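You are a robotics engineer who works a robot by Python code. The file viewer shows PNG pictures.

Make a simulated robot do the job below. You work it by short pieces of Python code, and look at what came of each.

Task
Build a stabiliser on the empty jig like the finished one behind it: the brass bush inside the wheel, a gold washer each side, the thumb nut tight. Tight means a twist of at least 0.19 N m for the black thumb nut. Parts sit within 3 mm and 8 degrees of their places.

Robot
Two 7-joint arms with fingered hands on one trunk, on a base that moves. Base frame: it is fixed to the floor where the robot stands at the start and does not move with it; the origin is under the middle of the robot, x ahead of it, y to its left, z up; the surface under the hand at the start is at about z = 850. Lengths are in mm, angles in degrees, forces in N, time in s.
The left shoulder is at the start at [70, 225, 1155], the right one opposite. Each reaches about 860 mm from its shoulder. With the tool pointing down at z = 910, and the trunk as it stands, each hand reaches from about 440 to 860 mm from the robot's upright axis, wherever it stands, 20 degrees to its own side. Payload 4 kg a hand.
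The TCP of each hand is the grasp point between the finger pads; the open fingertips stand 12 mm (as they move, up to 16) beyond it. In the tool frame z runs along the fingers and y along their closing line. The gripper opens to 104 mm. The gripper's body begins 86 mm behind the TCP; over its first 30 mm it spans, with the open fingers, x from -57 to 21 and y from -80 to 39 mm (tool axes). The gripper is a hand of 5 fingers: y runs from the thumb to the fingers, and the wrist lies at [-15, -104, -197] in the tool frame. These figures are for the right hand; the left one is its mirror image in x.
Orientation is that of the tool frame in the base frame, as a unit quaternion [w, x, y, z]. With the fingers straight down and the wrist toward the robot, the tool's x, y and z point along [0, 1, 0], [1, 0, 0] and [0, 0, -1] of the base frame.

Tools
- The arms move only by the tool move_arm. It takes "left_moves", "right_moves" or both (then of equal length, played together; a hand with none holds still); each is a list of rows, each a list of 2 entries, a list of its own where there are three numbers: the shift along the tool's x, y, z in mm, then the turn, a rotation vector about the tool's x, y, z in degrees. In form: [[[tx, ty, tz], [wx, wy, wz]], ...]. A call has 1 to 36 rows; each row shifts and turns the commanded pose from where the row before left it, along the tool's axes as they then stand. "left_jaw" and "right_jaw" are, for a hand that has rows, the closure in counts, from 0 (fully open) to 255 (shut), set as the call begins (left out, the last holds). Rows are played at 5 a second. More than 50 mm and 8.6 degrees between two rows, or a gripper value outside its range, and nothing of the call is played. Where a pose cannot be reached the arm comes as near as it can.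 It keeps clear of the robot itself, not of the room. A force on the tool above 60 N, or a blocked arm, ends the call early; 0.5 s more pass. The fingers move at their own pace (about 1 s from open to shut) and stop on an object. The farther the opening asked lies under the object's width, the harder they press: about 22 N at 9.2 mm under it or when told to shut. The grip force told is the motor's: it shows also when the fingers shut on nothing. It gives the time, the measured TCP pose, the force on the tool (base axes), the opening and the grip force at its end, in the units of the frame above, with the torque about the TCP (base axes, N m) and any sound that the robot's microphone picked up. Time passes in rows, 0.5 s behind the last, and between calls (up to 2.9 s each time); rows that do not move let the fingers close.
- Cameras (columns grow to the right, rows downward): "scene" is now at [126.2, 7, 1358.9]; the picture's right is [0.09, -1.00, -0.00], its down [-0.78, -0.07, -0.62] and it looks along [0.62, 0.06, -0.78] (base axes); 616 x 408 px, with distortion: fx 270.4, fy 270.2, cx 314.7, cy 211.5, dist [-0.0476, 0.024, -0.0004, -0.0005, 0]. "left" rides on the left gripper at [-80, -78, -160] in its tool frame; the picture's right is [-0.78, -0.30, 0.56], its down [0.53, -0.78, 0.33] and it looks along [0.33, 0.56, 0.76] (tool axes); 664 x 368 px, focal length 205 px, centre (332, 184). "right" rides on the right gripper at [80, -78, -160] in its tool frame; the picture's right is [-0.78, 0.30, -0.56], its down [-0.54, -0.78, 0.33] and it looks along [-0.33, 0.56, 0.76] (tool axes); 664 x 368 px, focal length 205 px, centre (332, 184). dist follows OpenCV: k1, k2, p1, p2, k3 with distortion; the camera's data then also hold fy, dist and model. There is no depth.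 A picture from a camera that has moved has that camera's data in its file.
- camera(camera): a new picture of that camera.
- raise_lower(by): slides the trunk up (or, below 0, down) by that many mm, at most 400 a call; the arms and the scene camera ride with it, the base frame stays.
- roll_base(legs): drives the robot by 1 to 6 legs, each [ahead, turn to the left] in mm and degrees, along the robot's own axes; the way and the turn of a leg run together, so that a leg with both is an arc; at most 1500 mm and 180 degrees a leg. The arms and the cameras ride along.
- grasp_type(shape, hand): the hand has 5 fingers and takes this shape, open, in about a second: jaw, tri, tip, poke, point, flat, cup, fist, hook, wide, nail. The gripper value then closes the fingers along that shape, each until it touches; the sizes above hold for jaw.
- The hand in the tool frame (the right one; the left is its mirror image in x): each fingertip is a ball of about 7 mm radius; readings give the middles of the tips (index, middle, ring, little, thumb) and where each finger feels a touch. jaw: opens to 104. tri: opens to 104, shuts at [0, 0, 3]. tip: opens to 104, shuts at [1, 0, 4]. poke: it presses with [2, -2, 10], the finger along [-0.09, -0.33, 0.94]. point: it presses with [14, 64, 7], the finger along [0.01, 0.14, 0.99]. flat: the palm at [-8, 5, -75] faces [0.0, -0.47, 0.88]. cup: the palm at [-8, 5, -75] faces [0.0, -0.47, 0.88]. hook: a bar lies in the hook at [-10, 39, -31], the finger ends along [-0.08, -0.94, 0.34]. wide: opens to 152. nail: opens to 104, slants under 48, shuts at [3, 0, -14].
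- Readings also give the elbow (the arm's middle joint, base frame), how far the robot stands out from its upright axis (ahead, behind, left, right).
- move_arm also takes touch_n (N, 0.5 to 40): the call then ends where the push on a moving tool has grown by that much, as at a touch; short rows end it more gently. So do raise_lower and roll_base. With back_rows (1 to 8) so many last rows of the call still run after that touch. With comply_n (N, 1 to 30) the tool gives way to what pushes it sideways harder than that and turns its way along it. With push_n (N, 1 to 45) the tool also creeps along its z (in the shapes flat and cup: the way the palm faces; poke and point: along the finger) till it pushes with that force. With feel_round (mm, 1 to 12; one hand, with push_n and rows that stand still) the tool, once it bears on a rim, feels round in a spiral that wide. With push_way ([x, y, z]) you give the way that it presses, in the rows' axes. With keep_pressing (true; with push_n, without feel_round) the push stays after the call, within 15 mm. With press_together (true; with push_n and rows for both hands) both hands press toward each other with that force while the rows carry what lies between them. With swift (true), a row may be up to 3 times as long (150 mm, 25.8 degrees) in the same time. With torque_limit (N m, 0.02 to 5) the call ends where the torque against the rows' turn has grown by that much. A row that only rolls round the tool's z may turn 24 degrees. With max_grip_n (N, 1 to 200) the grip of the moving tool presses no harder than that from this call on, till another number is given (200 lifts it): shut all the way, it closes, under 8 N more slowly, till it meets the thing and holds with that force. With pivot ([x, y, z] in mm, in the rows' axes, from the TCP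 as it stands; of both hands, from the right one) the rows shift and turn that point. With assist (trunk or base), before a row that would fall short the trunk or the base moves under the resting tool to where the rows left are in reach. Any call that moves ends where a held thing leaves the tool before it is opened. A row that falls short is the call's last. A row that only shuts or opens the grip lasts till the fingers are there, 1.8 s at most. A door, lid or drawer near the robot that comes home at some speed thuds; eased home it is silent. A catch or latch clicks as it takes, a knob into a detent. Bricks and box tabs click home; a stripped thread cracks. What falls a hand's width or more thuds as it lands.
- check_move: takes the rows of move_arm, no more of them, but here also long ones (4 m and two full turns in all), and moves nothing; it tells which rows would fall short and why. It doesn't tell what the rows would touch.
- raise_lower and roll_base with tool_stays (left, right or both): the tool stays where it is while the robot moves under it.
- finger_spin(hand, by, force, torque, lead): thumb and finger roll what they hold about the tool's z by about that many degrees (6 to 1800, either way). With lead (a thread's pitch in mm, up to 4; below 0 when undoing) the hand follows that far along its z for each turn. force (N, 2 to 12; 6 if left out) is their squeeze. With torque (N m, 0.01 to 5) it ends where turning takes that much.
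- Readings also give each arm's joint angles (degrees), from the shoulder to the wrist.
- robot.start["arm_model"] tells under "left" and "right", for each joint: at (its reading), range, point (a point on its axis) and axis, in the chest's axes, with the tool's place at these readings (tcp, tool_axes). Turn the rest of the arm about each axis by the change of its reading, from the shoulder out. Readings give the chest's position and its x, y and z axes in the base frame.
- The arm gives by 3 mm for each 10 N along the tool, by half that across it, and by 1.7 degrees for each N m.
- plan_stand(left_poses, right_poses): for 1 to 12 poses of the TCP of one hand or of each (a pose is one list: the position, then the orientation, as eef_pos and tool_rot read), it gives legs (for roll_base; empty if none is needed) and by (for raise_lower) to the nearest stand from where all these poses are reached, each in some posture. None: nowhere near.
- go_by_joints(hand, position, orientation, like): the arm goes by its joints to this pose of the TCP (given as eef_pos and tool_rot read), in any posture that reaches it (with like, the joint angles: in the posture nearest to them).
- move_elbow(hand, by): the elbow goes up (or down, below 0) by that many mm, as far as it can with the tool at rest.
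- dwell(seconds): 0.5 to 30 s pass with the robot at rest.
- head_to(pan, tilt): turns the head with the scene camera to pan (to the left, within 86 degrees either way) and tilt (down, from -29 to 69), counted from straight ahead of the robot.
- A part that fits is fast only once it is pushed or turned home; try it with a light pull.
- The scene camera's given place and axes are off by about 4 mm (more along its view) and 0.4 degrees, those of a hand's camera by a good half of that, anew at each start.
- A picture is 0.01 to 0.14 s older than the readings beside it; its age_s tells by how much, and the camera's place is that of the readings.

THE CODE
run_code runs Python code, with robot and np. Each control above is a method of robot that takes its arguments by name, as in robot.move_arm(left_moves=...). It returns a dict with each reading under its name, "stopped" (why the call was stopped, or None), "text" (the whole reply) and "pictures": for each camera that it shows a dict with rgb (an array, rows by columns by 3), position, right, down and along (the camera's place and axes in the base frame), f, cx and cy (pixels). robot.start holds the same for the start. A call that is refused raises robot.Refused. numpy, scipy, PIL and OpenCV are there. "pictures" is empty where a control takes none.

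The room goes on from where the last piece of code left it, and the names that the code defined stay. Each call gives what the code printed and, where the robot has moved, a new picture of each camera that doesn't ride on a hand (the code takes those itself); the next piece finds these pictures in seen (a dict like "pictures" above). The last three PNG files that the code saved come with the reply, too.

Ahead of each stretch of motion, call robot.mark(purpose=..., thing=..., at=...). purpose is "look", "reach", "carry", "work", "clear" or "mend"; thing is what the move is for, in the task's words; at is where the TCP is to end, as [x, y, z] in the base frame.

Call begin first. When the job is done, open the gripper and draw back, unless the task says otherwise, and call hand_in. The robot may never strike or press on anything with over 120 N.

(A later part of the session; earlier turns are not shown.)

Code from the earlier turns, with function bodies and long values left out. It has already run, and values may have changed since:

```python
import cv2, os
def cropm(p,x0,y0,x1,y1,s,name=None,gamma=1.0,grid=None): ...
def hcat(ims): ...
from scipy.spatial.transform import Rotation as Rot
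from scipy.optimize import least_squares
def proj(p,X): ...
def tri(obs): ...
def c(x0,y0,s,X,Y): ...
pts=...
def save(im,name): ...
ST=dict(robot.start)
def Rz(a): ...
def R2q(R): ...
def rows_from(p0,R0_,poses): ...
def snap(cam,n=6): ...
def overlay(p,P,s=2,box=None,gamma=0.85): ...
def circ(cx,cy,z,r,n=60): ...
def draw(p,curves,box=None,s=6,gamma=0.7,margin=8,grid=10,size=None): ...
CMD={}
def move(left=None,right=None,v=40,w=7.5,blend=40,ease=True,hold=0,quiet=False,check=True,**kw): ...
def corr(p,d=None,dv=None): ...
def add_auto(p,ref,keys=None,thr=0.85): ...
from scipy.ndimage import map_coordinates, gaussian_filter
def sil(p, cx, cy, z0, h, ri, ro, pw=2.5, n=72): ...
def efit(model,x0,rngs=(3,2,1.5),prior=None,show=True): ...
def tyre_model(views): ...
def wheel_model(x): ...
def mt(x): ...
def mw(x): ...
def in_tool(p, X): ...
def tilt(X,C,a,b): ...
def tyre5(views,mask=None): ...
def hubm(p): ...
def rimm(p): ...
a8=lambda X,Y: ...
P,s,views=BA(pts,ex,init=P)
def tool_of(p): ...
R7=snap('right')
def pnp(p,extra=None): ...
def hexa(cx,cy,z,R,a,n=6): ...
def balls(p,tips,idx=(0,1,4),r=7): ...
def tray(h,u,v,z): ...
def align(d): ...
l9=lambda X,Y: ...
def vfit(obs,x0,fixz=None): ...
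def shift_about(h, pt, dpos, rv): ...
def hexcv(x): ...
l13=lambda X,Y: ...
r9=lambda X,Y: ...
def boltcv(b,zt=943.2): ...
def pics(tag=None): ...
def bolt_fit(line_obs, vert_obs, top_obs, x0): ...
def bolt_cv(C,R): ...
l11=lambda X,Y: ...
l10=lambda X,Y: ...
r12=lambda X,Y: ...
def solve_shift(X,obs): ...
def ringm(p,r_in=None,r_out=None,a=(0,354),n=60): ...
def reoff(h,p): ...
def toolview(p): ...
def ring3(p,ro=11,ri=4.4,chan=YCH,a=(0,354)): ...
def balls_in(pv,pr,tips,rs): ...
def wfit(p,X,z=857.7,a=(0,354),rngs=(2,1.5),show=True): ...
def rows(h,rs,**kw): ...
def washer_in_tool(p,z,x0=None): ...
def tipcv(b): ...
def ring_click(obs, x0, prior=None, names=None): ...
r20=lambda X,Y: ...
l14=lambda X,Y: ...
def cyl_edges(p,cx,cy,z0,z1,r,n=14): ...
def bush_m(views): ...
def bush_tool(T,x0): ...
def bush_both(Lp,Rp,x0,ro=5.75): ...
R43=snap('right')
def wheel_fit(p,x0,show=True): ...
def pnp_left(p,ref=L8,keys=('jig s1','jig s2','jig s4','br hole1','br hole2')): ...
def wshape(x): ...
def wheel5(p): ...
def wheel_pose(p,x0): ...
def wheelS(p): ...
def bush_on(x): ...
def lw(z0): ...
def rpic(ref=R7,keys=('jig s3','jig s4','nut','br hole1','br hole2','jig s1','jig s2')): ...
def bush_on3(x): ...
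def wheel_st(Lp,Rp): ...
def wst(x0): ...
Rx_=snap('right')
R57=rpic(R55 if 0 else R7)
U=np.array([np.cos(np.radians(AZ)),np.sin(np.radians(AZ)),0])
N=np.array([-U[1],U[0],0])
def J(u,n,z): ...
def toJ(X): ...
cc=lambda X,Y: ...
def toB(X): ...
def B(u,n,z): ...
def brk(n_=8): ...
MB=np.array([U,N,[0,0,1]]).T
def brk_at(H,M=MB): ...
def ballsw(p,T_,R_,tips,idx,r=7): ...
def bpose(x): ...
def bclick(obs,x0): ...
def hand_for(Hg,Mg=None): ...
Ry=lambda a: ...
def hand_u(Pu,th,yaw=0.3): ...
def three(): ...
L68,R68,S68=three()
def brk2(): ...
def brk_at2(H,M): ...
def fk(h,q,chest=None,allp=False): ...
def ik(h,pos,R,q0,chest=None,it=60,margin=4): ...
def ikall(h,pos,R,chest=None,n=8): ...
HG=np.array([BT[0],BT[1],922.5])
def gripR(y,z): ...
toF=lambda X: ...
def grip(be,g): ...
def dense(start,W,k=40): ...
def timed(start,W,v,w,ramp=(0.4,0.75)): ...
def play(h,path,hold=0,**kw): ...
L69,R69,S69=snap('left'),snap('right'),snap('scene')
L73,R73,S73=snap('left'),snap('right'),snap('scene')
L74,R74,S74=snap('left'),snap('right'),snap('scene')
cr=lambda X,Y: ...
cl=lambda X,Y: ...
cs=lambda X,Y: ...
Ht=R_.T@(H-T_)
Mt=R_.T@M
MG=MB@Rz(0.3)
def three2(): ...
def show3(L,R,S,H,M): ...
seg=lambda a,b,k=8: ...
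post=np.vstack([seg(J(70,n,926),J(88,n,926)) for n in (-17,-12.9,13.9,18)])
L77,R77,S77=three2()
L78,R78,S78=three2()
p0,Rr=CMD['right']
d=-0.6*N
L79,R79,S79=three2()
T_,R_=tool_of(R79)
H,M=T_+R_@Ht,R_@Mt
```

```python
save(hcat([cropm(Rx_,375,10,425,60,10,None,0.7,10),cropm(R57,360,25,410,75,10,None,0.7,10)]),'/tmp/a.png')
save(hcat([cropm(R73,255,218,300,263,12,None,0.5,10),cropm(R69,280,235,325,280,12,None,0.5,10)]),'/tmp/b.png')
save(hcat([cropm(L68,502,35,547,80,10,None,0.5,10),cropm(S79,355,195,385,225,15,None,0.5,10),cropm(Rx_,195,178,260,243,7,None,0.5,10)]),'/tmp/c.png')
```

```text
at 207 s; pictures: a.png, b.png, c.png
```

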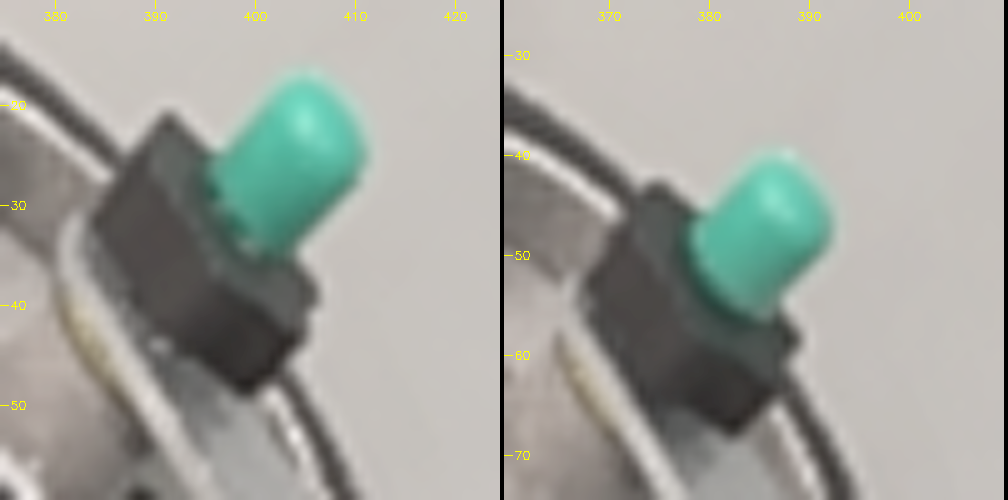

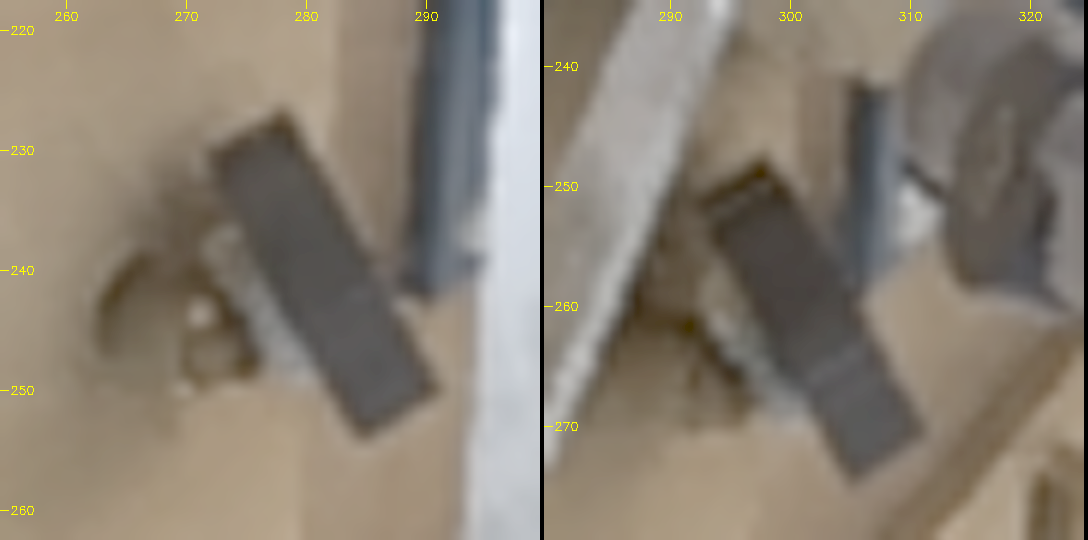

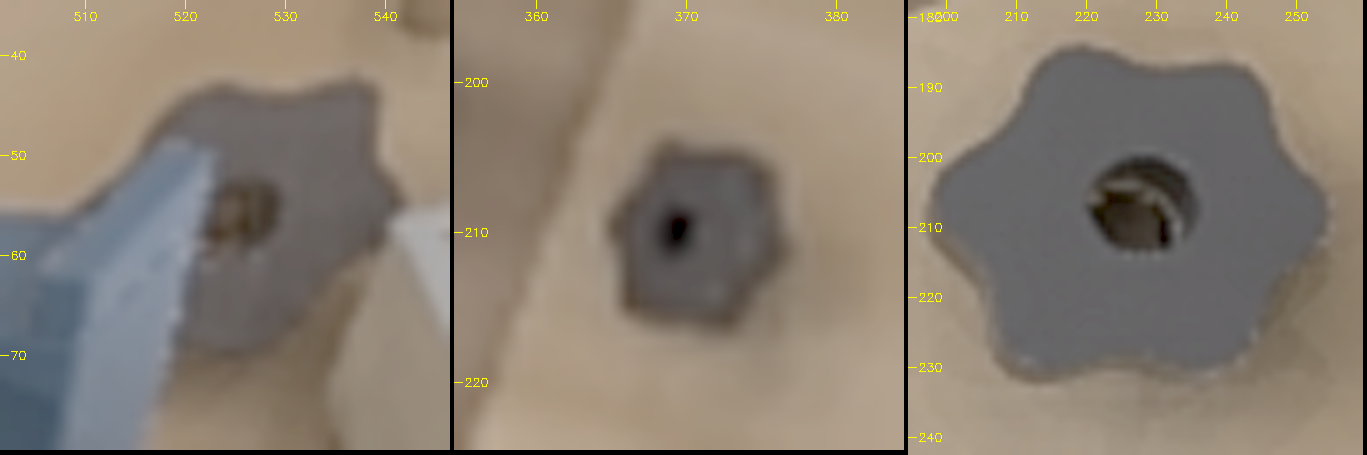

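```python
add_auto(Rx_,R7,keys=['jig s3','jig s4','br hole2'],thr=0.85); pnp(Rx_)
def star(rm,am,ph,n=120):
    t=np.linspace(0,2*np.pi,n,endpoint=False); r=rm+am*np.cos(6*(t-np.radians(ph))); return np.stack([r*np.cos(t),r*np.sin(t),np.zeros(n)],-1)
x=efit(lambda x:[(Rx_,star(x[2],x[3],x[4])+[x[0],x[1],880.],1,None,3)],[458.7,-88.2,13.7,1.2,25],rngs=(4,3,2))
best=None
for ph in (0,15,30,45):
    x=efit(lambda x:[(Rx_,star(x[2],x[3],x[4])+[x[0],x[1],880.],1,None,3)],[458.7,-88.2,13.7,1.2,ph],rngs=(4,3,2))
save(draw(Rx_,[star(x[2],x[3],x[4])+[x[0],x[1],880.],circ(x[0],x[1],880,4.2,30)],(190,175,265,240),12),'/tmp/a.png')
# rough pose of the leaning nut from silhouettes
from scipy.optimize import minimize
def nutpose(x): return np.array(x[:3]),Rot.from_rotvec(np.radians([x[3],x[4],0])).as_matrix()@Rz(x[5])
def nutcurves(x,rm=13.7,am=1.25,th=8.5):
    C,Mn=nutpose(x); s=star(rm,am,0)
    return [C+s@Mn.T,C+(s-[0,0,th])@Mn.T,C+circ(0,0,0,4.2,24)@Mn.T,C+circ(0,0,-th-3.5,8,30)@Mn.T]
Xc,e=tri([(corr(L68),525.8,56.0),(corr(S79),369.3,209.9)]); print(Xc,e)
x0=[*Xc,-35,0,0]
save(hcat([draw(L68,nutcurves(x0),(502,35,547,80),9),draw(R73,nutcurves(x0),(255,218,300,263),9),draw(S79,nutcurves(x0),(355,195,385,225),13)]),'/tmp/b.png')
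```

```text
jig s3 0.98 [ 0.  -0.2  0. ]; jig s4 0.97 [-0.2  0.2  0. ]; br hole2 0.99 [-0.2  0.   0. ]; 
pnp n 3 [0.18, 0.01, -0.22, -0.0, -0.03, 0.02] rms px 0.2
fit [457.9, -89.71, 14.75, 1.21, 11.54] rms 0.69 n [118]
fit [457.89, -89.69, 14.75, 1.21, 11.48] rms 0.7 n [119]
fit [457.9, -89.7, 14.75, 1.21, 11.63] rms 0.69 n [117]
fit [457.9, -89.69, 14.75, -1.21, 41.61] rms 0.69 n [117]
fit [457.89, -89.7, 14.75, -1.21, 41.45] rms 0.71 n [119]
[453.6  -75.86 875.55] [[-0.1, -0.1], [-0.1, 0.2]]
at 207 s; pictures: a.png, b.png
```

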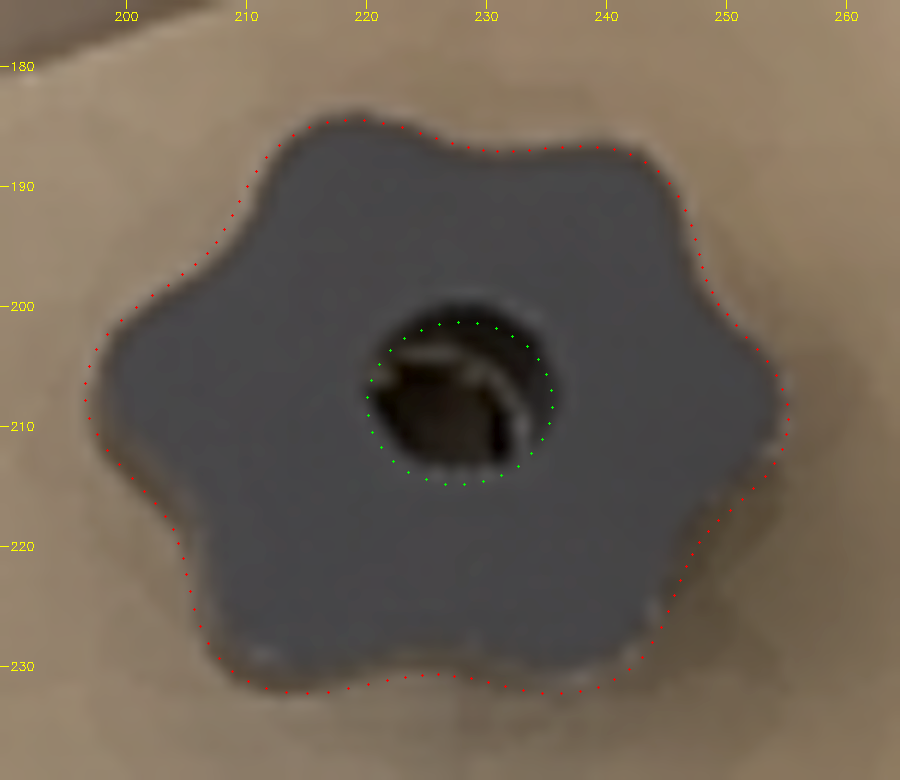

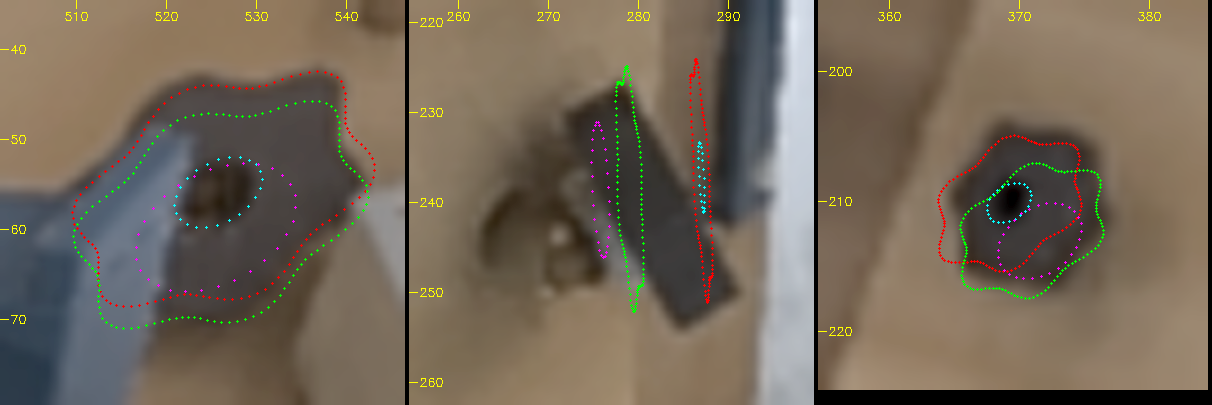

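```python
def prism_mask(p,box,x,s=6,rm=14.4,am=1.2,th=8.5):
    C,Mn=nutpose(x); st=star(rm,am,0,72); q=corr(p)
    a=(proj(q,C+st@Mn.T)-[box[0],box[1]]+0.5)*s-0.5; b=(proj(q,C+(st-[0,0,th])@Mn.T)-[box[0],box[1]]+0.5)*s-0.5
    im=np.zeros(((box[3]-box[1])*s,(box[2]-box[0])*s),np.uint8)
    for t in np.linspace(0,1,7): cv2.fillPoly(im,[np.round((a+(b-a)*t)*16).astype(np.int32)],255,cv2.LINE_AA,4)
    return cv2.resize(im,(box[2]-box[0],box[3]-box[1]),interpolation=cv2.INTER_AREA)/255.
views=[(L74,(502,35,547,78)),(R73,(266,222,294,258)),(S79,(360,200,381,221)),(R69,(291,243,314,277))]
tg=[]
for p,b in views:
    im=p['rgb'][b[1]:b[3],b[0]:b[2]].astype(float); sat=im[...,0]-im[...,2]; v=im.mean(2)
    w=np.ones(v.shape); w[sat<-8]=0
    bg=np.percentile(sat,90); t=np.clip((0.75*bg-sat)/(0.5*bg),0,1)*(v<np.percentile(v,90)*0.75)
    if p is L74: 
        t[17:26,19:28]=1; w=cv2.erode(w,np.ones((3,3)))
    tg.append((t,w))
save(hcat([cv2.resize(np.dstack([t*255,t*255*w,255*(1-w)]).astype(np.uint8),None,fx=7,fy=7,interpolation=0) for t,w in tg]),'/tmp/c.png')
def cost(y):
    x=y[:6]; r=[]
    for k,((p,b),(t,w)) in enumerate(zip(views,tg)):
        xx=np.array(x); 
        if k==1: xx[:3]+=y[8:11]
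        if k==3: xx[:3]+=y[11:14]
        r.append(((gaussian_filter(prism_mask(p,b,xx,rm=y[6],th=y[7]),0.7)-gaussian_filter(t,0.5))*w).ravel())
    return np.concatenate(r+[np.array(y[8:14])/1.0,[(y[6]-14.4)*2]])
res=[]
for ph in (0,20,40):
    y0=np.array([453.6,-76,875.5,-35,-20,ph,14.4,8.5,0,0,0,0,0,0.])
    s=least_squares(lambda d:cost(y0+d*np.array([1,1,1,3,3,3]+[1]*8)),np.zeros(14),jac=lambda d:np.array([(cost(y0+(d+e*0.15)*np.array([1,1,1,3,3,3]+[1]*8))-cost(y0+(d-e*0.15)*np.array([1,1,1,3,3,3]+[1]*8)))/0.3 for e in np.eye(14)]).T,max_nfev=25)
    y=y0+s.x*np.array([1,1,1,3,3,3]+[1]*8); res.append((s.cost,y)); print(round(s.cost,1),np.round(y,1))
y=min(res,key=lambda a:a[0])[1]; xn=y[:6]; Cn,Mn=nutpose(xn); print('normal',Mn[:,2],'tilt',np.degrees(np.arccos(Mn[2,2])))
nc=nutcurves(xn,y[6],1.2,y[7]); print('lowest',nc[1][:,2].min(),nc[3][:,2].min())
save(hcat([draw(L74,nc,(502,35,547,80),9),draw(R73,[cv+y[8:11] for cv in nc],(255,218,300,263),9),draw(S79,nc,(355,195,385,225),13)]),'/tmp/b.png')
```

```text
115.9 [453.7 -78.1 872.8 -42.1 -35.2  10.4  14.4   5.9   0.4  -0.6  -0.5  -0.4   0.9   0.1]
115.9 [453.6 -78.1 872.7 -41.5 -36.1  11.6  14.4   5.8   0.5  -0.5  -0.6  -0.5   0.7   0.3]
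115.5 [453.5 -78.3 872.7 -41.  -36.9  72.5  14.4   5.5   0.4  -0.7  -0.5  -0.4   0.7   0.2]
normal [-0.55  0.61  0.57] tilt 55.15814352829958
lowest 856.7343573323266 860.9697459298018
at 207 s; pictures: c.png, b.png
```

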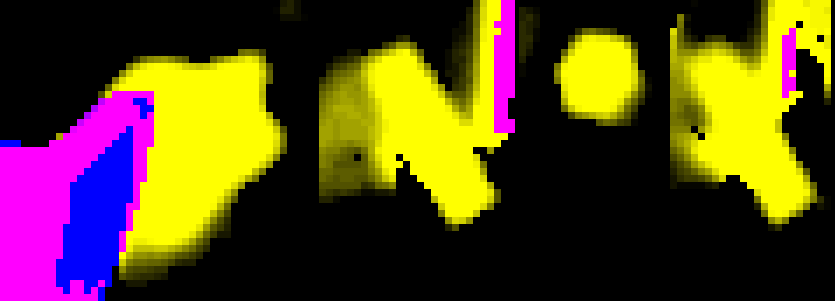

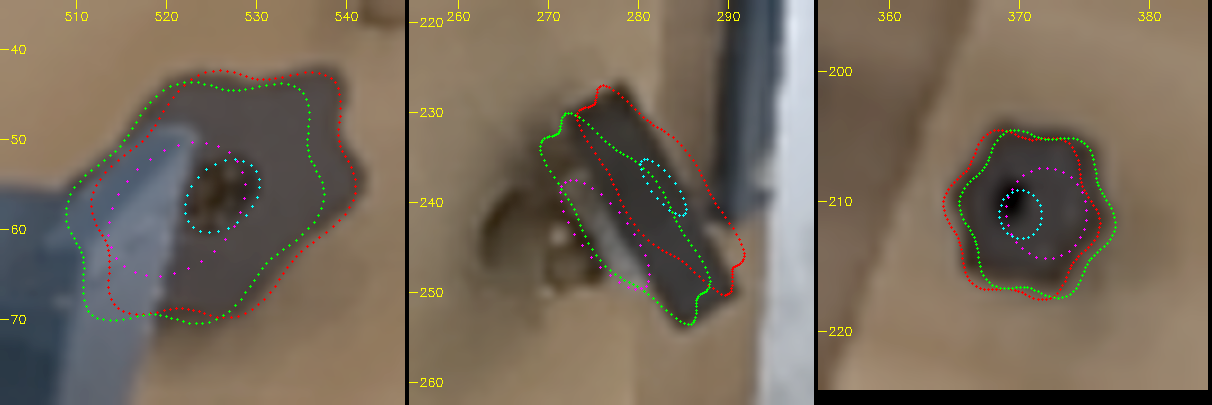

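```python
def polymask(box,uv,s=6):
    im=np.zeros(((box[3]-box[1])*s,(box[2]-box[0])*s),np.uint8); a=(np.array(uv)-[box[0],box[1]]+0.5)*s-0.5
    cv2.fillPoly(im,[np.round(a*16).astype(np.int32)],255,cv2.LINE_AA,4); return cv2.resize(im,(box[2]-box[0],box[3]-box[1]),interpolation=cv2.INTER_AREA)/255.
t=polymask(views[1][1],[c(255,218,12,*q) for q in [(206,153),(283,106),(440,392),(362,443)]]); tg[1]=(t,np.ones(t.shape))
t=polymask(views[3][1],[c(280,235,12,*q) for q in [(152,200),(224,153),(383,437),(311,487)]]); tg[3]=(t,np.ones(t.shape))
im=L74['rgb'][35:78,502:547].astype(float); v=im.mean(2); sat=im[...,0]-im[...,2]
t=np.clip((22-sat)/12,0,1); t[17:26,19:28]=1; tg[0]=(t,tg[0][1])
res=[]
for ph in (10,):
    y0=np.array([453.6,-76,875.5,-35,-25,ph,14.4,8.5,0,0,0,0,0,0.]); sc=np.array([1,1,1,3,3,3]+[1]*8)
    s=least_squares(lambda d:cost(y0+d*sc),np.zeros(14),jac=lambda d:np.array([(cost(y0+(d+e*0.15)*sc)-cost(y0+(d-e*0.15)*sc))/0.3 for e in np.eye(14)]).T,max_nfev=30)
    y=y0+s.x*sc; print(round(s.cost,1),np.round(y,1))
xn=y[:6]; Cn,Mn=nutpose(xn); print('normal',Mn[:,2],'tilt',np.degrees(np.arccos(Mn[2,2])),'az',np.degrees(np.arctan2(Mn[1,2],Mn[0,2])))
nc=nutcurves(xn,y[6],1.2,y[7]); print('lowest',nc[1][:,2].min(),nc[3][:,2].min())
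for k in range(6):
    d=Mn@Rz(30+60*k)@[1,0,0]; print('notch',k,np.round(d,2),np.round(Cn-Mn[:,2]*y[7]/2+13.2*d,1),'az',round(np.degrees(np.arctan2(d[1],d[0]))))
save(hcat([draw(L74,nc,(502,35,547,80),9),draw(R73,[cv+y[8:11] for cv in nc],(255,218,300,263),9),draw(S79,nc,(355,195,385,225),13)]),'/tmp/b.png')
```

```text
14.6 [455.  -77.7 872.8 -48.8 -22.1   7.5  14.    5.5  -0.1  -0.4  -0.2  -0.5   0.9   0.7]
normal [-0.33  0.73  0.59] tilt 53.5951983990532 az 114.37669222345741
lowest 857.5454932091294 861.0330701213383
notch 0 [ 0.83  0.53 -0.18] [466.9 -72.8 868.8] az 32
notch 1 [ 0.03  0.64 -0.77] [456.3 -71.3 861. ] az 87
notch 2 [-0.8   0.11 -0.59] [445.3 -78.2 863.4] az 172
notch 3 [-0.83 -0.53  0.18] [445.  -86.6 873.6] az -148
notch 4 [-0.03 -0.64  0.77] [455.5 -88.1 881.4] az -93
notch 5 [ 0.8  -0.11  0.59] [466.5 -81.2 878.9] az -8
at 207 s; pictures: b.png
```

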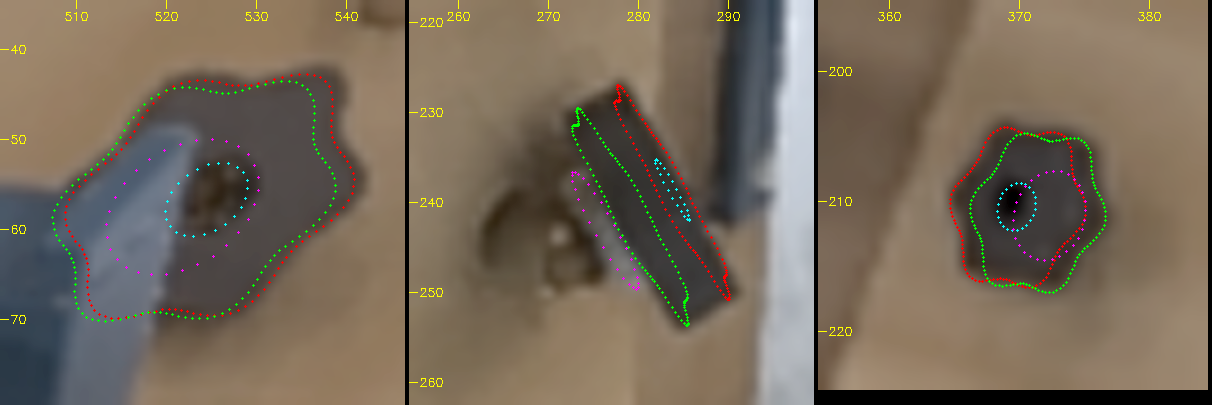

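```python
def handpts(op=30):
    # rough spheres of the right hand (tip shape) in the tool frame: x,y,z,r
    o=op/2
    S_=[(1,7+o,3,7.5),(2,14+o,-14,10),(4,22+o*.8,-34,11),(6,28+o*.5,-55,11),(8,26,-80,14),(0,-8-o,3,7.5),(0,-14-o,-16,11),(0,-26-o*.8,-38,12),(2,-42-o*.4,-62,20),(2,-52,-90,24),
        (-9,-3,-47,8),(-10,10,-34,10),(-10,28,-48,11),(-25,-7,-55,8),(-27,8,-42,10),(-27,26,-54,11),(-37,-8,-62,8),(-42,8,-52,10),(-43,24,-62,11),
        (-10,20,-88,20),(-38,18,-90,20),(0,-15,-115,24),(-34,-15,-115,24),(-15,-55,-140,38),(-15,-80,-168,40),(-15,-104,-197,48),(80,-78,-160,24),(45,-82,-168,14)]
    return np.array(S_,float)
def box_d(X,lo,hi):
    return np.linalg.norm(np.maximum(0,np.maximum(np.array(lo)-X,X-np.array(hi))),axis=1)
def clear(pos,R,op=30,mirror=False,skip=()):
    S_=handpts(op); 
    if mirror: S_[:,0]*=-1
    X=pos+S_[:,:3]@R.T; Xj=np.array([toJ(x) for x in X]); out={}
    bx={'upper':([88,-12,974.5],[140.5,13,977.5]),'riser':([88,-12,919],[91,13,977.5]),'lower':([-12,-12,919],[88,13,922.5]),'post':([70,-17,855],[88,18,926]),'bolt':([-4,-4,900],[4,4,945]),'wheel':([-60,-60,890],[60,60,917]),'model':([0,183,850],[135,315,950]),'modelbr':([150,235,850],[212,262,979]),'board':([-500,-500,800],[600,500,857])}
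    for k,(lo,hi) in bx.items():
        if k not in skip: out[k]=round(float((box_d(Xj,lo,hi)-S_[:,3]).min()),1)
    return out
dn=Mn@Rz(30)@[1,0,0]
def nutR(d,lam):
    d=d/np.linalg.norm(d); z=np.array([0,0,-1.]); z=z-(z@d)*d; z/=np.linalg.norm(z); R=gripR(d,z); return R@Rot.from_euler('y',lam,degrees=True).as_matrix()
Rn=nutR(dn,25); print(Rn)
Nc=Cn-Mn[:,2]*3.5
gn=(Nc-Rn@np.array([0.8,-1,3.3]),Rn); pn=(gn[0]-Rn[:,2]*45,Rn)
print(clear(*gn,42),clear(*pn,42))
reoff('right',R79)
p0,Rr=CMD['right']; back=(p0-Rr[:,2]*55,Rr); up=(back[0]+[0,-15,45],Rr)
qs,_=ik('right',*up,ST['right_joint angles']); far=(pn[0]-Rn[:,2]*95,Rn); qe,e=ik('right',*far,[85,30,-75,105,-130,75,-130]); print(qs,qe,e,far[0])
WP=[back,up]+[fk('right',qs+(qe-qs)*s) for s in np.linspace(0,1,11)[1:]]+[pn]
for p_,R_f in WP: cl_=clear(p_,R_f,42); k=min(cl_,key=cl_.get); print(np.round(p_),'z',np.round(R_f[:,2],2),'cam',np.round(p_+R_f@[80,-78,-160]),k,cl_[k])
print(robot.check_move(right_moves=rows_from(*CMD['right'],WP+[gn]))['text'])
```

```text
[[-0.42  0.83 -0.37]
 [ 0.81  0.53  0.27]
 [ 0.42 -0.18 -0.89]]
{'upper': 30.1, 'riser': 42.1, 'lower': 44.2, 'post': 34.0, 'bolt': 119.1, 'wheel': 56.2, 'model': 89.9, 'modelbr': 132.7, 'board': 1.3} {'upper': 45.3, 'riser': 50.6, 'lower': 53.0, 'post': 49.1, 'bolt': 130.8, 'wheel': 65.3, 'model': 79.2, 'modelbr': 113.5, 'board': 41.4}
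tool [473.53 -16.54 944.82] reading [472.2 -17.  947.1] rot err [ 0.03 -0.03 -0.04]
[ 82.36   5.76 -53.69  21.3  -63.48 107.33 143.48] [  79.05   39.93  -66.69   84.34  -84.52   74.08 -160.57] 0.00013840004100912522 [ 509.81 -118.83  997.91]
[512. -30. 981.] z [-0.71  0.25 -0.66] cam [ 554. -138. 1138.] upper 24.5
[ 512.  -45. 1026.] z [-0.71  0.25 -0.66] cam [ 554. -153. 1183.] upper 49.2
[ 534.  -62. 1007.] z [-0.37  0.24 -0.9 ] cam [ 528. -190. 1153.] upper 53.6
[561. -73. 996.] z [ 0.01  0.31 -0.95] cam [ 530. -224. 1115.] model 60.3
[587. -78. 997.] z [ 0.32  0.45 -0.83] cam [ 559. -250. 1086.] model 42.9
[ 605.  -78. 1007.] z [ 0.46  0.64 -0.62] cam [ 604. -260. 1078.] model 59.0
[ 608.  -75. 1021.] z [ 0.41  0.82 -0.4 ] cam [ 645. -251. 1096.] model 62.7
[ 597.  -71. 1032.] z [ 0.18  0.94 -0.27] cam [ 666. -225. 1131.] model 61.5
[ 575.  -73. 1036.] z [-0.11  0.95 -0.3 ] cam [ 654. -189. 1170.] model 61.4
[ 548.  -81. 1029.] z [-0.36  0.81 -0.46] cam [ 610. -155. 1199.] model 68.9
[ 525.  -97. 1015.] z [-0.46  0.56 -0.68] cam [ 543. -135. 1205.] upper 57.7
[ 510. -119.  998.] z [-0.37  0.27 -0.89] cam [ 470. -138. 1188.] upper 61.8
[475. -93. 913.] z [-0.37  0.27 -0.89] cam [ 435. -113. 1103.] board 41.4
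every row is in reach
right fingertips at the last pose, as now bent (base frame): [[458.0, -78.0, 871.0], [480.0, -107.0, 924.0], [488.0, -122.0, 924.0], [494.0, -134.0, 923.0], [448.0, -86.0, 874.0]]
at 207 s; pictures: scene
```

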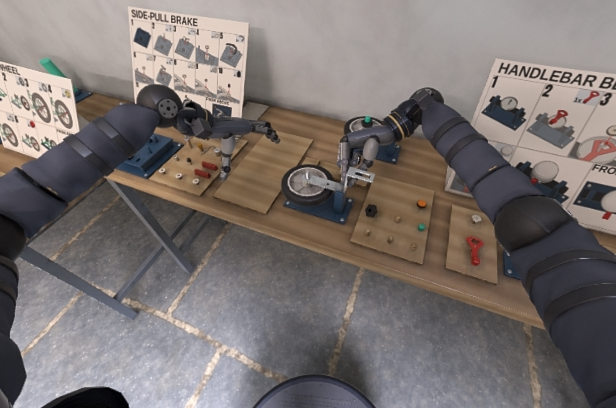

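```python
robot.mark(purpose='clear',thing='bracket',at=back[0].tolist())
p0,Rr=CMD['right']
path=[(p0,Rr)]*3+timed(CMD['right'],[back],12,5,ramp=(0.25,0.5,0.75))
r=play('right',path,right_jaw=190)
L80,R80,S80=three2()
save(draw(L80,brk_at2(HG,MG)+[post],(415,0,545,130),8),'/tmp/a.png')
save(overlay(R80,{},2),'/tmp/b.png')
```

```text
stopped: None
t: 210.6 | right joints allow a turn about the tool's z of: [20.0, 0.0]
right pos [509.9 -30.9 983.2] rot [44.79 27.13 73.72] F [-0.2, -0.8, 0.0] T [-0.03, 0.01, 0.01] w 26.6 gf 0.1 tip
   tips [[1.1, 20.6, 4.8], [-9.5, -3.7, -46.9], [-25.0, -6.5, -55.8], [-36.0, -8.2, -61.8], [0.1, -21.2, 3.1]] q [78.8, 4.3, -54.7, 20.3, -64.4, 104.4, 139.9]
   meas-cmd [-2.59 -0.77  2.01]
jig s2 0.98 [-0.2 -1.   0. ]; jig s4 0.96 [ 0.4 -0.6  0. ]; 
pnp n 2 [-0.06, 0.78, 0.17, 0.01, 0.0, -0.03] rms px 0.25
jig s4 0.98 [-2.2  0.2  0. ]; jig s3 0.98 [-1.8  0.4  0. ]; 
pnp n 2 [1.39, -0.08, -0.29, -0.01, -0.06, -0.02] rms px 0.12
jig s2 0.96 [0. 0. 0.]; jig s4 0.98 [-0.8  0.   0. ]; jig s3 0.98 [-0.6 -0.4  0. ]; 
pnp n 3 [0.13, 0.04, 0.05, -0.0, -0.02, 0.01] rms px 0.1
at 211 s; pictures: scene, a.png, b.png
```

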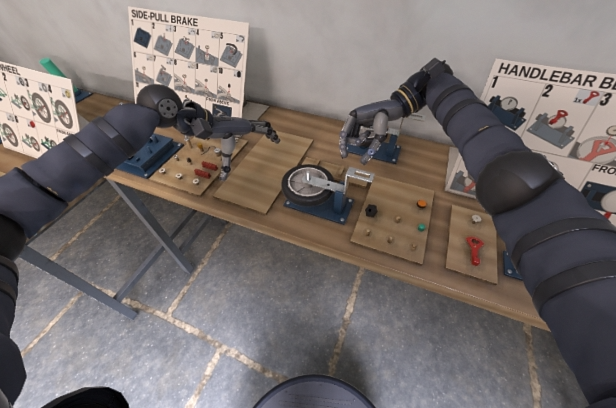

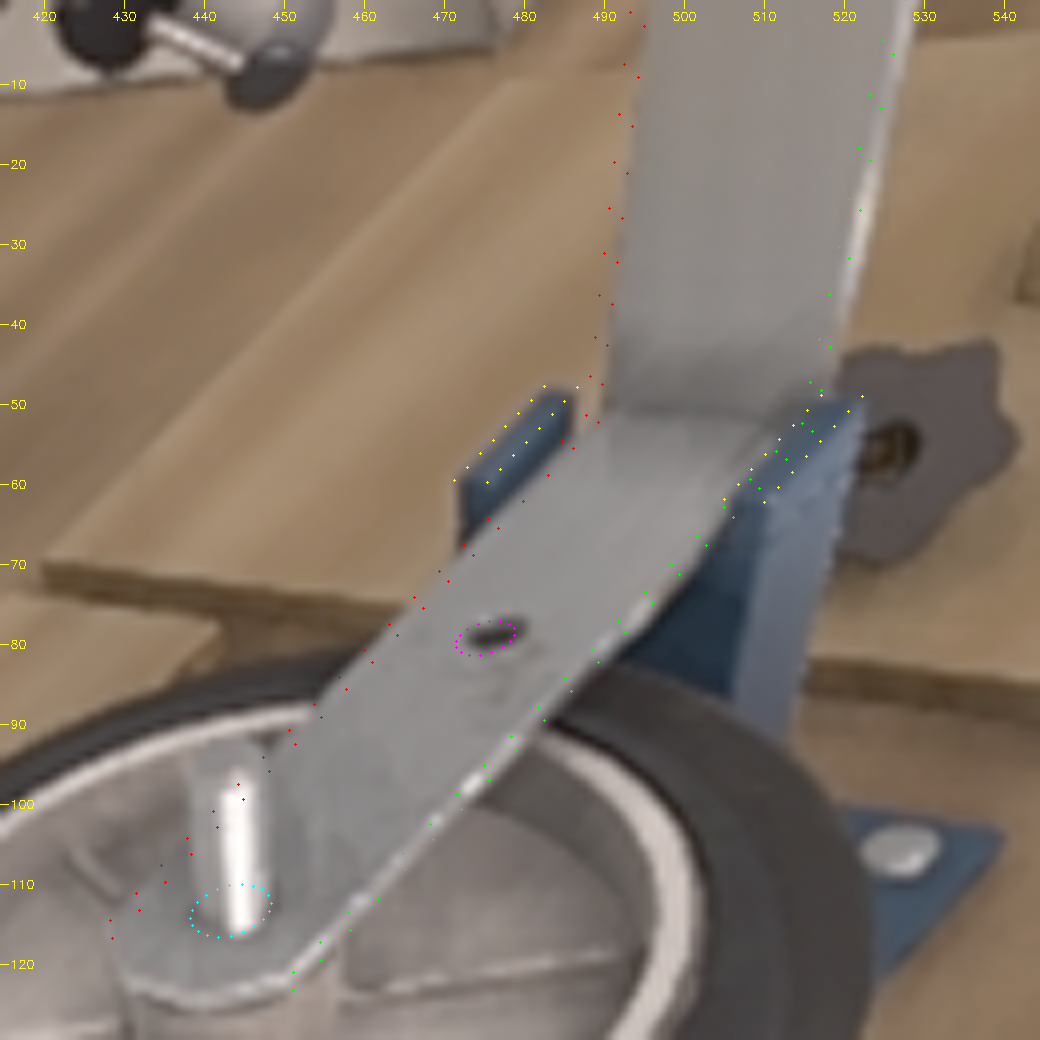

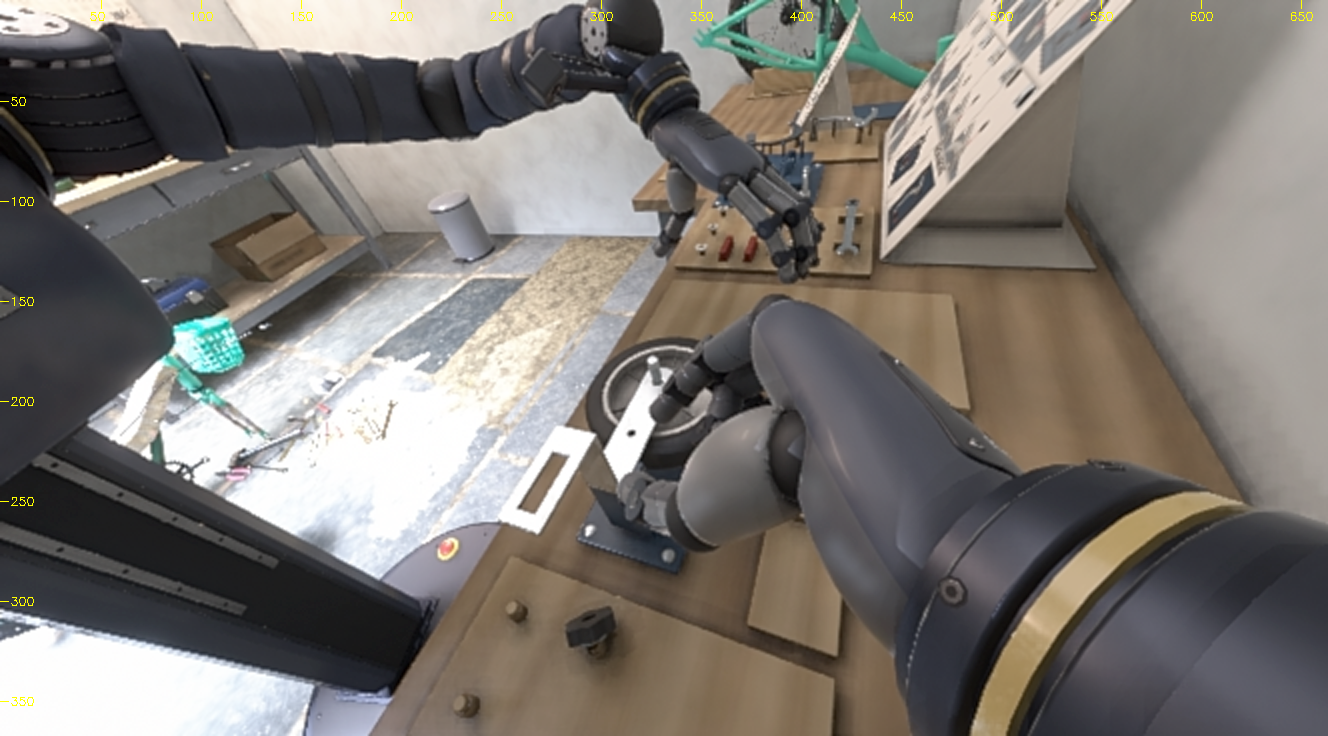

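```python
reoff('right',R80)
Rs=[fk('right',qs+(qe-qs)*s)[1] for s in np.linspace(0,1,11)[1:]]
Ps=[np.array(p,float) for p in [(518,-55,1012),(525,-70,1018),(532,-80,1020),(537,-86,1022),(538,-90,1024),(535,-95,1024),(528,-100,1020),(520,-106,1010),(512,-112,995),(503,-113,972)]]
WP=list(zip(Ps,Rs))+[pn]
for p_,R_f in WP: cl_=clear(p_,R_f,42); k=min(cl_,key=cl_.get); print(np.round(p_),'cam',np.round(p_+R_f@[80,-78,-160]),k,cl_[k])
path=timed(CMD['right'],WP,20,11.5,ramp=(0.3,0.65)); print(len(path))
robot.mark(purpose='reach',thing='black thumb nut',at=gn[0].tolist())
r=play('right',path,right_jaw=150,swift=True)
L81,R81,S81=snap('left'),snap('right'),snap('scene'); pnp_left(L81,keys=('jig s2','jig s4'))
add_auto(R81,R43,keys=['jig s3','jig s4'],thr=0.8)
try: pnp(R81)
except Exception: print('no pnp')
save(overlay(R81,P,2),'/tmp/a.png')
save(draw(R81,nc,(280,190,360,270),11),'/tmp/b.png')
```

```text
tool [512.26 -29.51 982.26] reading [509.9 -30.9 983.2] rot err [ 0.01 -0.03 -0.02]
[ 518.  -55. 1012.] cam [ 512. -184. 1159.] upper 44.7
[ 525.  -70. 1018.] cam [ 494. -221. 1137.] upper 49.4
[ 532.  -80. 1020.] cam [ 504. -251. 1109.] upper 48.5
[ 537.  -86. 1022.] cam [ 536. -268. 1093.] upper 43.5
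[ 538.  -90. 1024.] cam [ 575. -267. 1098.] upper 49.5
[ 535.  -95. 1024.] cam [ 604. -249. 1122.] upper 63.3
[ 528. -100. 1020.] cam [ 607. -217. 1155.] upper 70.3
[ 520. -106. 1010.] cam [ 581. -180. 1180.] upper 61.7
[ 512. -112.  995.] cam [ 530. -150. 1186.] upper 48.7
[ 503. -113.  972.] cam [ 463. -132. 1162.] upper 50.5
[475. -93. 913.] cam [ 435. -113. 1103.] board 41.4
35
stopped: None
t: 217.9 | right joints allow a turn about the tool's z of: [150.0, -10.0]
right pos [474.  -96.5 914. ] rot [21.08 16.78 29.42] F [0.3, 0.1, 0.5] T [0.0, 0.01, -0.01] w 41.4 gf 0.0 tip
   tips [[-0.5, 29.2, 4.7], [-9.5, -3.7, -46.9], [-25.0, -6.5, -55.8], [-36.0, -8.2, -61.8], [-0.1, -30.0, 3.0]] q [56.9, 36.6, -50.1, 94.4, -102.3, 76.7, -157.1]
   meas-cmd [-1.03 -3.18  0.73]
jig s2 0.99 [ 0.  -1.2  0. ]; jig s4 0.96 [ 0.4 -0.8  0. ]; 
pnp n 2 [-0.12, 0.92, 0.12, 0.01, 0.01, -0.02] rms px 0.19
jig s4 0.98 [-0.8  1.   0. ]; 
pnp n 1 [0.56, -0.61, -0.19, -0.03, -0.03, -0.01] rms px 0.11
at 218 s; pictures: scene, a.png, b.png
```

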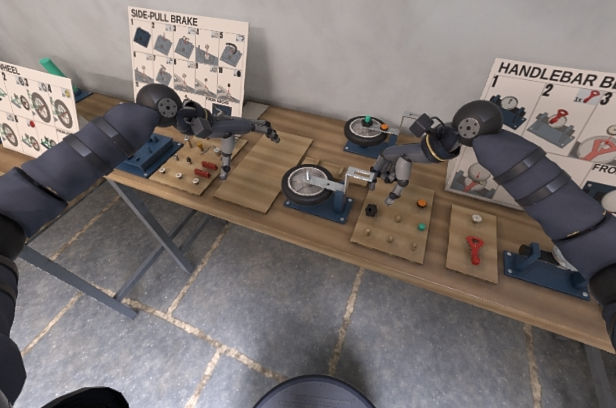

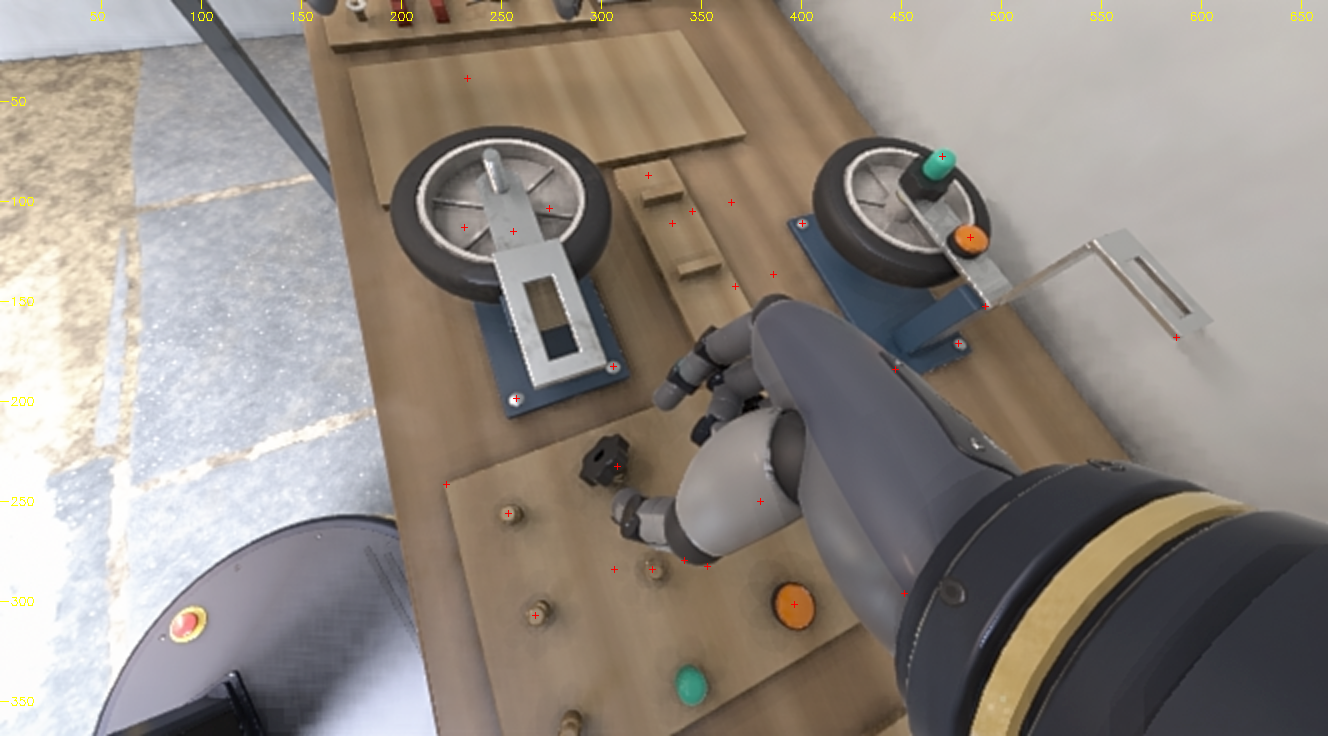

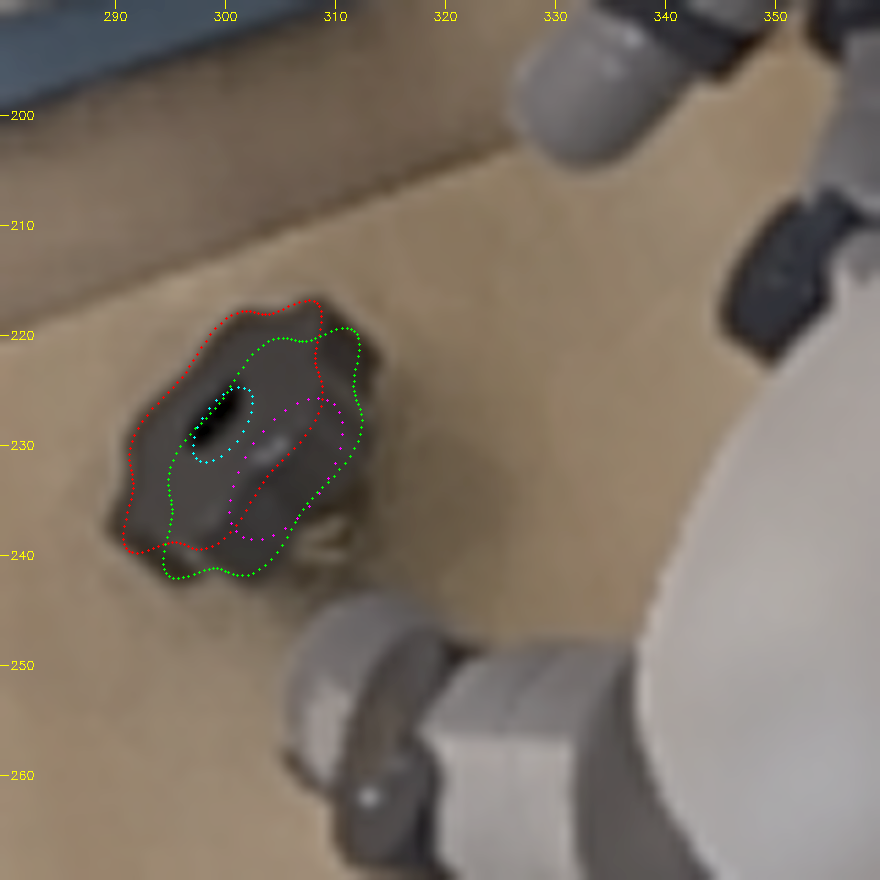

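```python
pts['jig s3'].append((R81,306.1,183.0)) if not any(o[0] is R81 for o in pts['jig s3']) else None
add_auto(R81,R43,keys=['m s2','refl'],thr=0.85); pnp(R81)
views2=[(L74,(502,35,547,78)),(R73,(266,222,294,258)),(S79,(360,200,381,221)),(R69,(291,243,314,277)),(R81,(284,212,320,247))]
t=polymask(views2[4][1],[c(280,190,11,*q) for q in [(240,306),(283,309),(322,294),(380,352),(367,400),(369,455),(345,495),(305,525),(280,565),(255,582),(215,577),(170,585),(106,527),(126,482),(124,432),(180,378),(210,335)]])
tg2=tg+[(t,np.ones(t.shape))]
def cost2(y):
    r=[]
    for k,((p,b),(t,w)) in enumerate(zip(views2,tg2)):
        xx=np.array(y[:6])
        if k==1: xx[:3]+=y[8:11]
        if k==3: xx[:3]+=y[11:14]
        r.append(((gaussian_filter(prism_mask(p,b,xx,rm=y[6],th=y[7]),0.7)-gaussian_filter(t,0.6))*w).ravel()*(2 if k==4 else 1))
    return np.concatenate(r+[np.array(y[8:14])/1.5,[(y[6]-14.4)*2,(y[7]-7.5)*1.5]])
y0=y.copy(); y0[7]=7.5
s=least_squares(lambda d:cost2(y0+d*sc),np.zeros(14),jac=lambda d:np.array([(cost2(y0+(d+e*0.15)*sc)-cost2(y0+(d-e*0.15)*sc))/0.3 for e in np.eye(14)]).T,max_nfev=30)
y=y0+s.x*sc; print(round(s.cost,1),np.round(y,1))
xn=y[:6]; Cn,Mn=nutpose(xn); print('normal',Mn[:,2],'tilt',np.degrees(np.arccos(Mn[2,2])),'az',np.degrees(np.arctan2(Mn[1,2],Mn[0,2])))
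nc=nutcurves(xn,y[6],1.2,y[7]); print('lowest',nc[1][:,2].min(),nc[3][:,2].min())
for k in (0,3):
    d=Mn@Rz(30+60*k)@[1,0,0]; print('notch',k,np.round(d,2),np.round(Cn-Mn[:,2]*y[7]/2+13.2*d,1),'az',round(np.degrees(np.arctan2(d[1],d[0]))))
save(hcat([draw(L74,nc,(502,35,547,80),9),draw(R81,nc,(280,208,325,253),9),draw(R80,nc,(275,295,320,340),9)]),'/tmp/b.png')
```

```text
pnp n 2 [0.56, -0.51, -0.18, -0.03, -0.03, -0.01] rms px 0.12
23.9 [455.2 -77.3 872.9 -49.5 -19.2   4.6  14.3   6.8  -0.3  -0.1   0.1  -1.1   0.9   1.4]
normal [-0.29  0.75  0.6 ] tilt 53.096113339462576 az 111.22367379016418
lowest 856.5808906169784 860.2681778440019
notch 0 [ 0.86  0.48 -0.18] [467.5 -73.5 868.4] az 29
notch 3 [-0.86 -0.48  0.18] [444.9 -86.2 873.3] az -151
at 218 s; pictures: b.png
```

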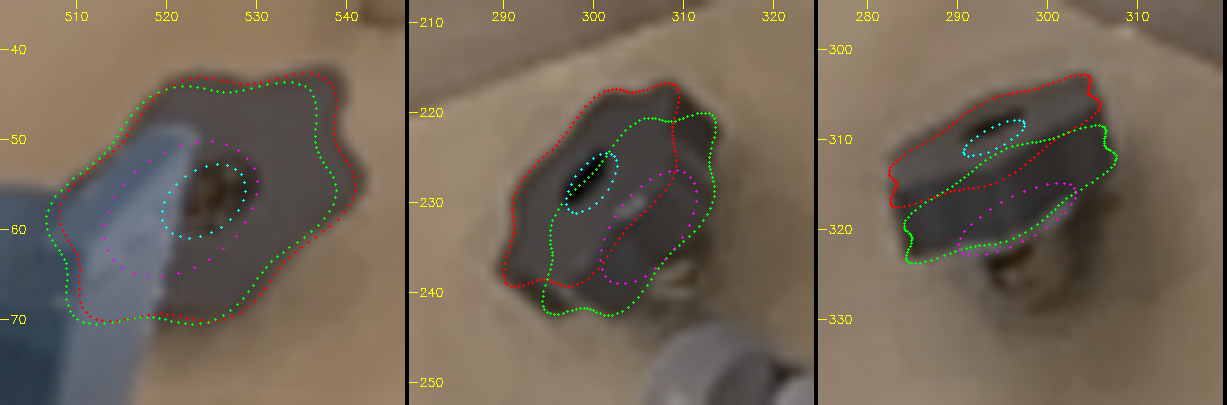

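```python
reoff('right',R81)
dn=Mn@Rz(30)@[1,0,0]; Rn=nutR(dn,25); Nc=Cn-Mn[:,2]*3.4+[-0.3,-0.2,0.2]
gn=(Nc-Rn@np.array([0.5,-0.5,3.6]),Rn); print(gn[0],clear(*gn,42))
r=play('right',timed(CMD['right'],[(gn[0]-Rn[:,2]*20,Rn),gn],5,2,ramp=(0.3,0.65)),touch_n=2)
L82,R82=snap('left'),snap('right'); pnp_left(L82,keys=('jig s2','jig s4'))
add_auto(R82,R81,keys=['jig s3','jig s4'],thr=0.8); pnp(R82)
T_,R_=tool_of(R82); tips=ST['right_fingertips']
for i in (0,4): print('tip in nut frame',np.round((Mn@Rz(30)).T@(T_+R_@np.array(tips[i])-Cn),1))
save(hcat([draw(R82,nc+balls(R82,tips,(0,4)),(295,180,365,265),8),draw(L82,nc+ballsw(L82,T_,R_,tips,(0,4)),(490,10,570,85),8)]),'/tmp/a.png')
```

```text
tool [474.35 -94.98 913.45] reading [474.  -96.5 914. ] rot err [-0.08 -0.35 -0.03]
[457.81 -81.27 873.93] {'upper': 30.4, 'riser': 43.7, 'lower': 45.8, 'post': 35.7, 'bolt': 121.3, 'wheel': 58.3, 'model': 93.4, 'modelbr': 134.8, 'board': 2.0}
stopped: None
t: 220.6 | right joints allow a turn about the tool's z of: [160.0, -10.0]
right pos [458.1 -83.4 874.7] rot [21.38 16.09 26.57] F [1.2, 0.0, 2.1] T [0.02, -0.06, -0.01] w 41.7 gf 0.0 tip
   tips [[-0.5, 29.2, 4.7], [-9.5, -3.7, -46.9], [-25.0, -6.5, -55.8], [-36.0, -8.2, -61.8], [-0.1, -30.0, 3.0]] q [52.0, 37.3, -52.1, 98.3, -107.7, 71.7, -151.9]
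    right_touch: [[-5.2, 29.8, 11.5], -, -, -, -]
   meas-cmd [ 0.29 -2.13  0.77]
jig s2 0.99 [ 0.  -1.2  0. ]; jig s4 0.96 [ 0.4 -1.   0. ]; 
pnp n 2 [-0.11, 0.91, 0.04, 0.02, 0.01, -0.03] rms px 0.17
jig s4 0.99 [-0.2 -0.2  0. ]; 
pnp n 1 [0.14, 0.12, 0.06, 0.01, -0.01, -0.0] rms px 0.03
tip in nut frame [29.5 -1.4 -4.8]
tip in nut frame [-29.7  -2.5  -4.2]
at 221 s; pictures: scene, a.png
```

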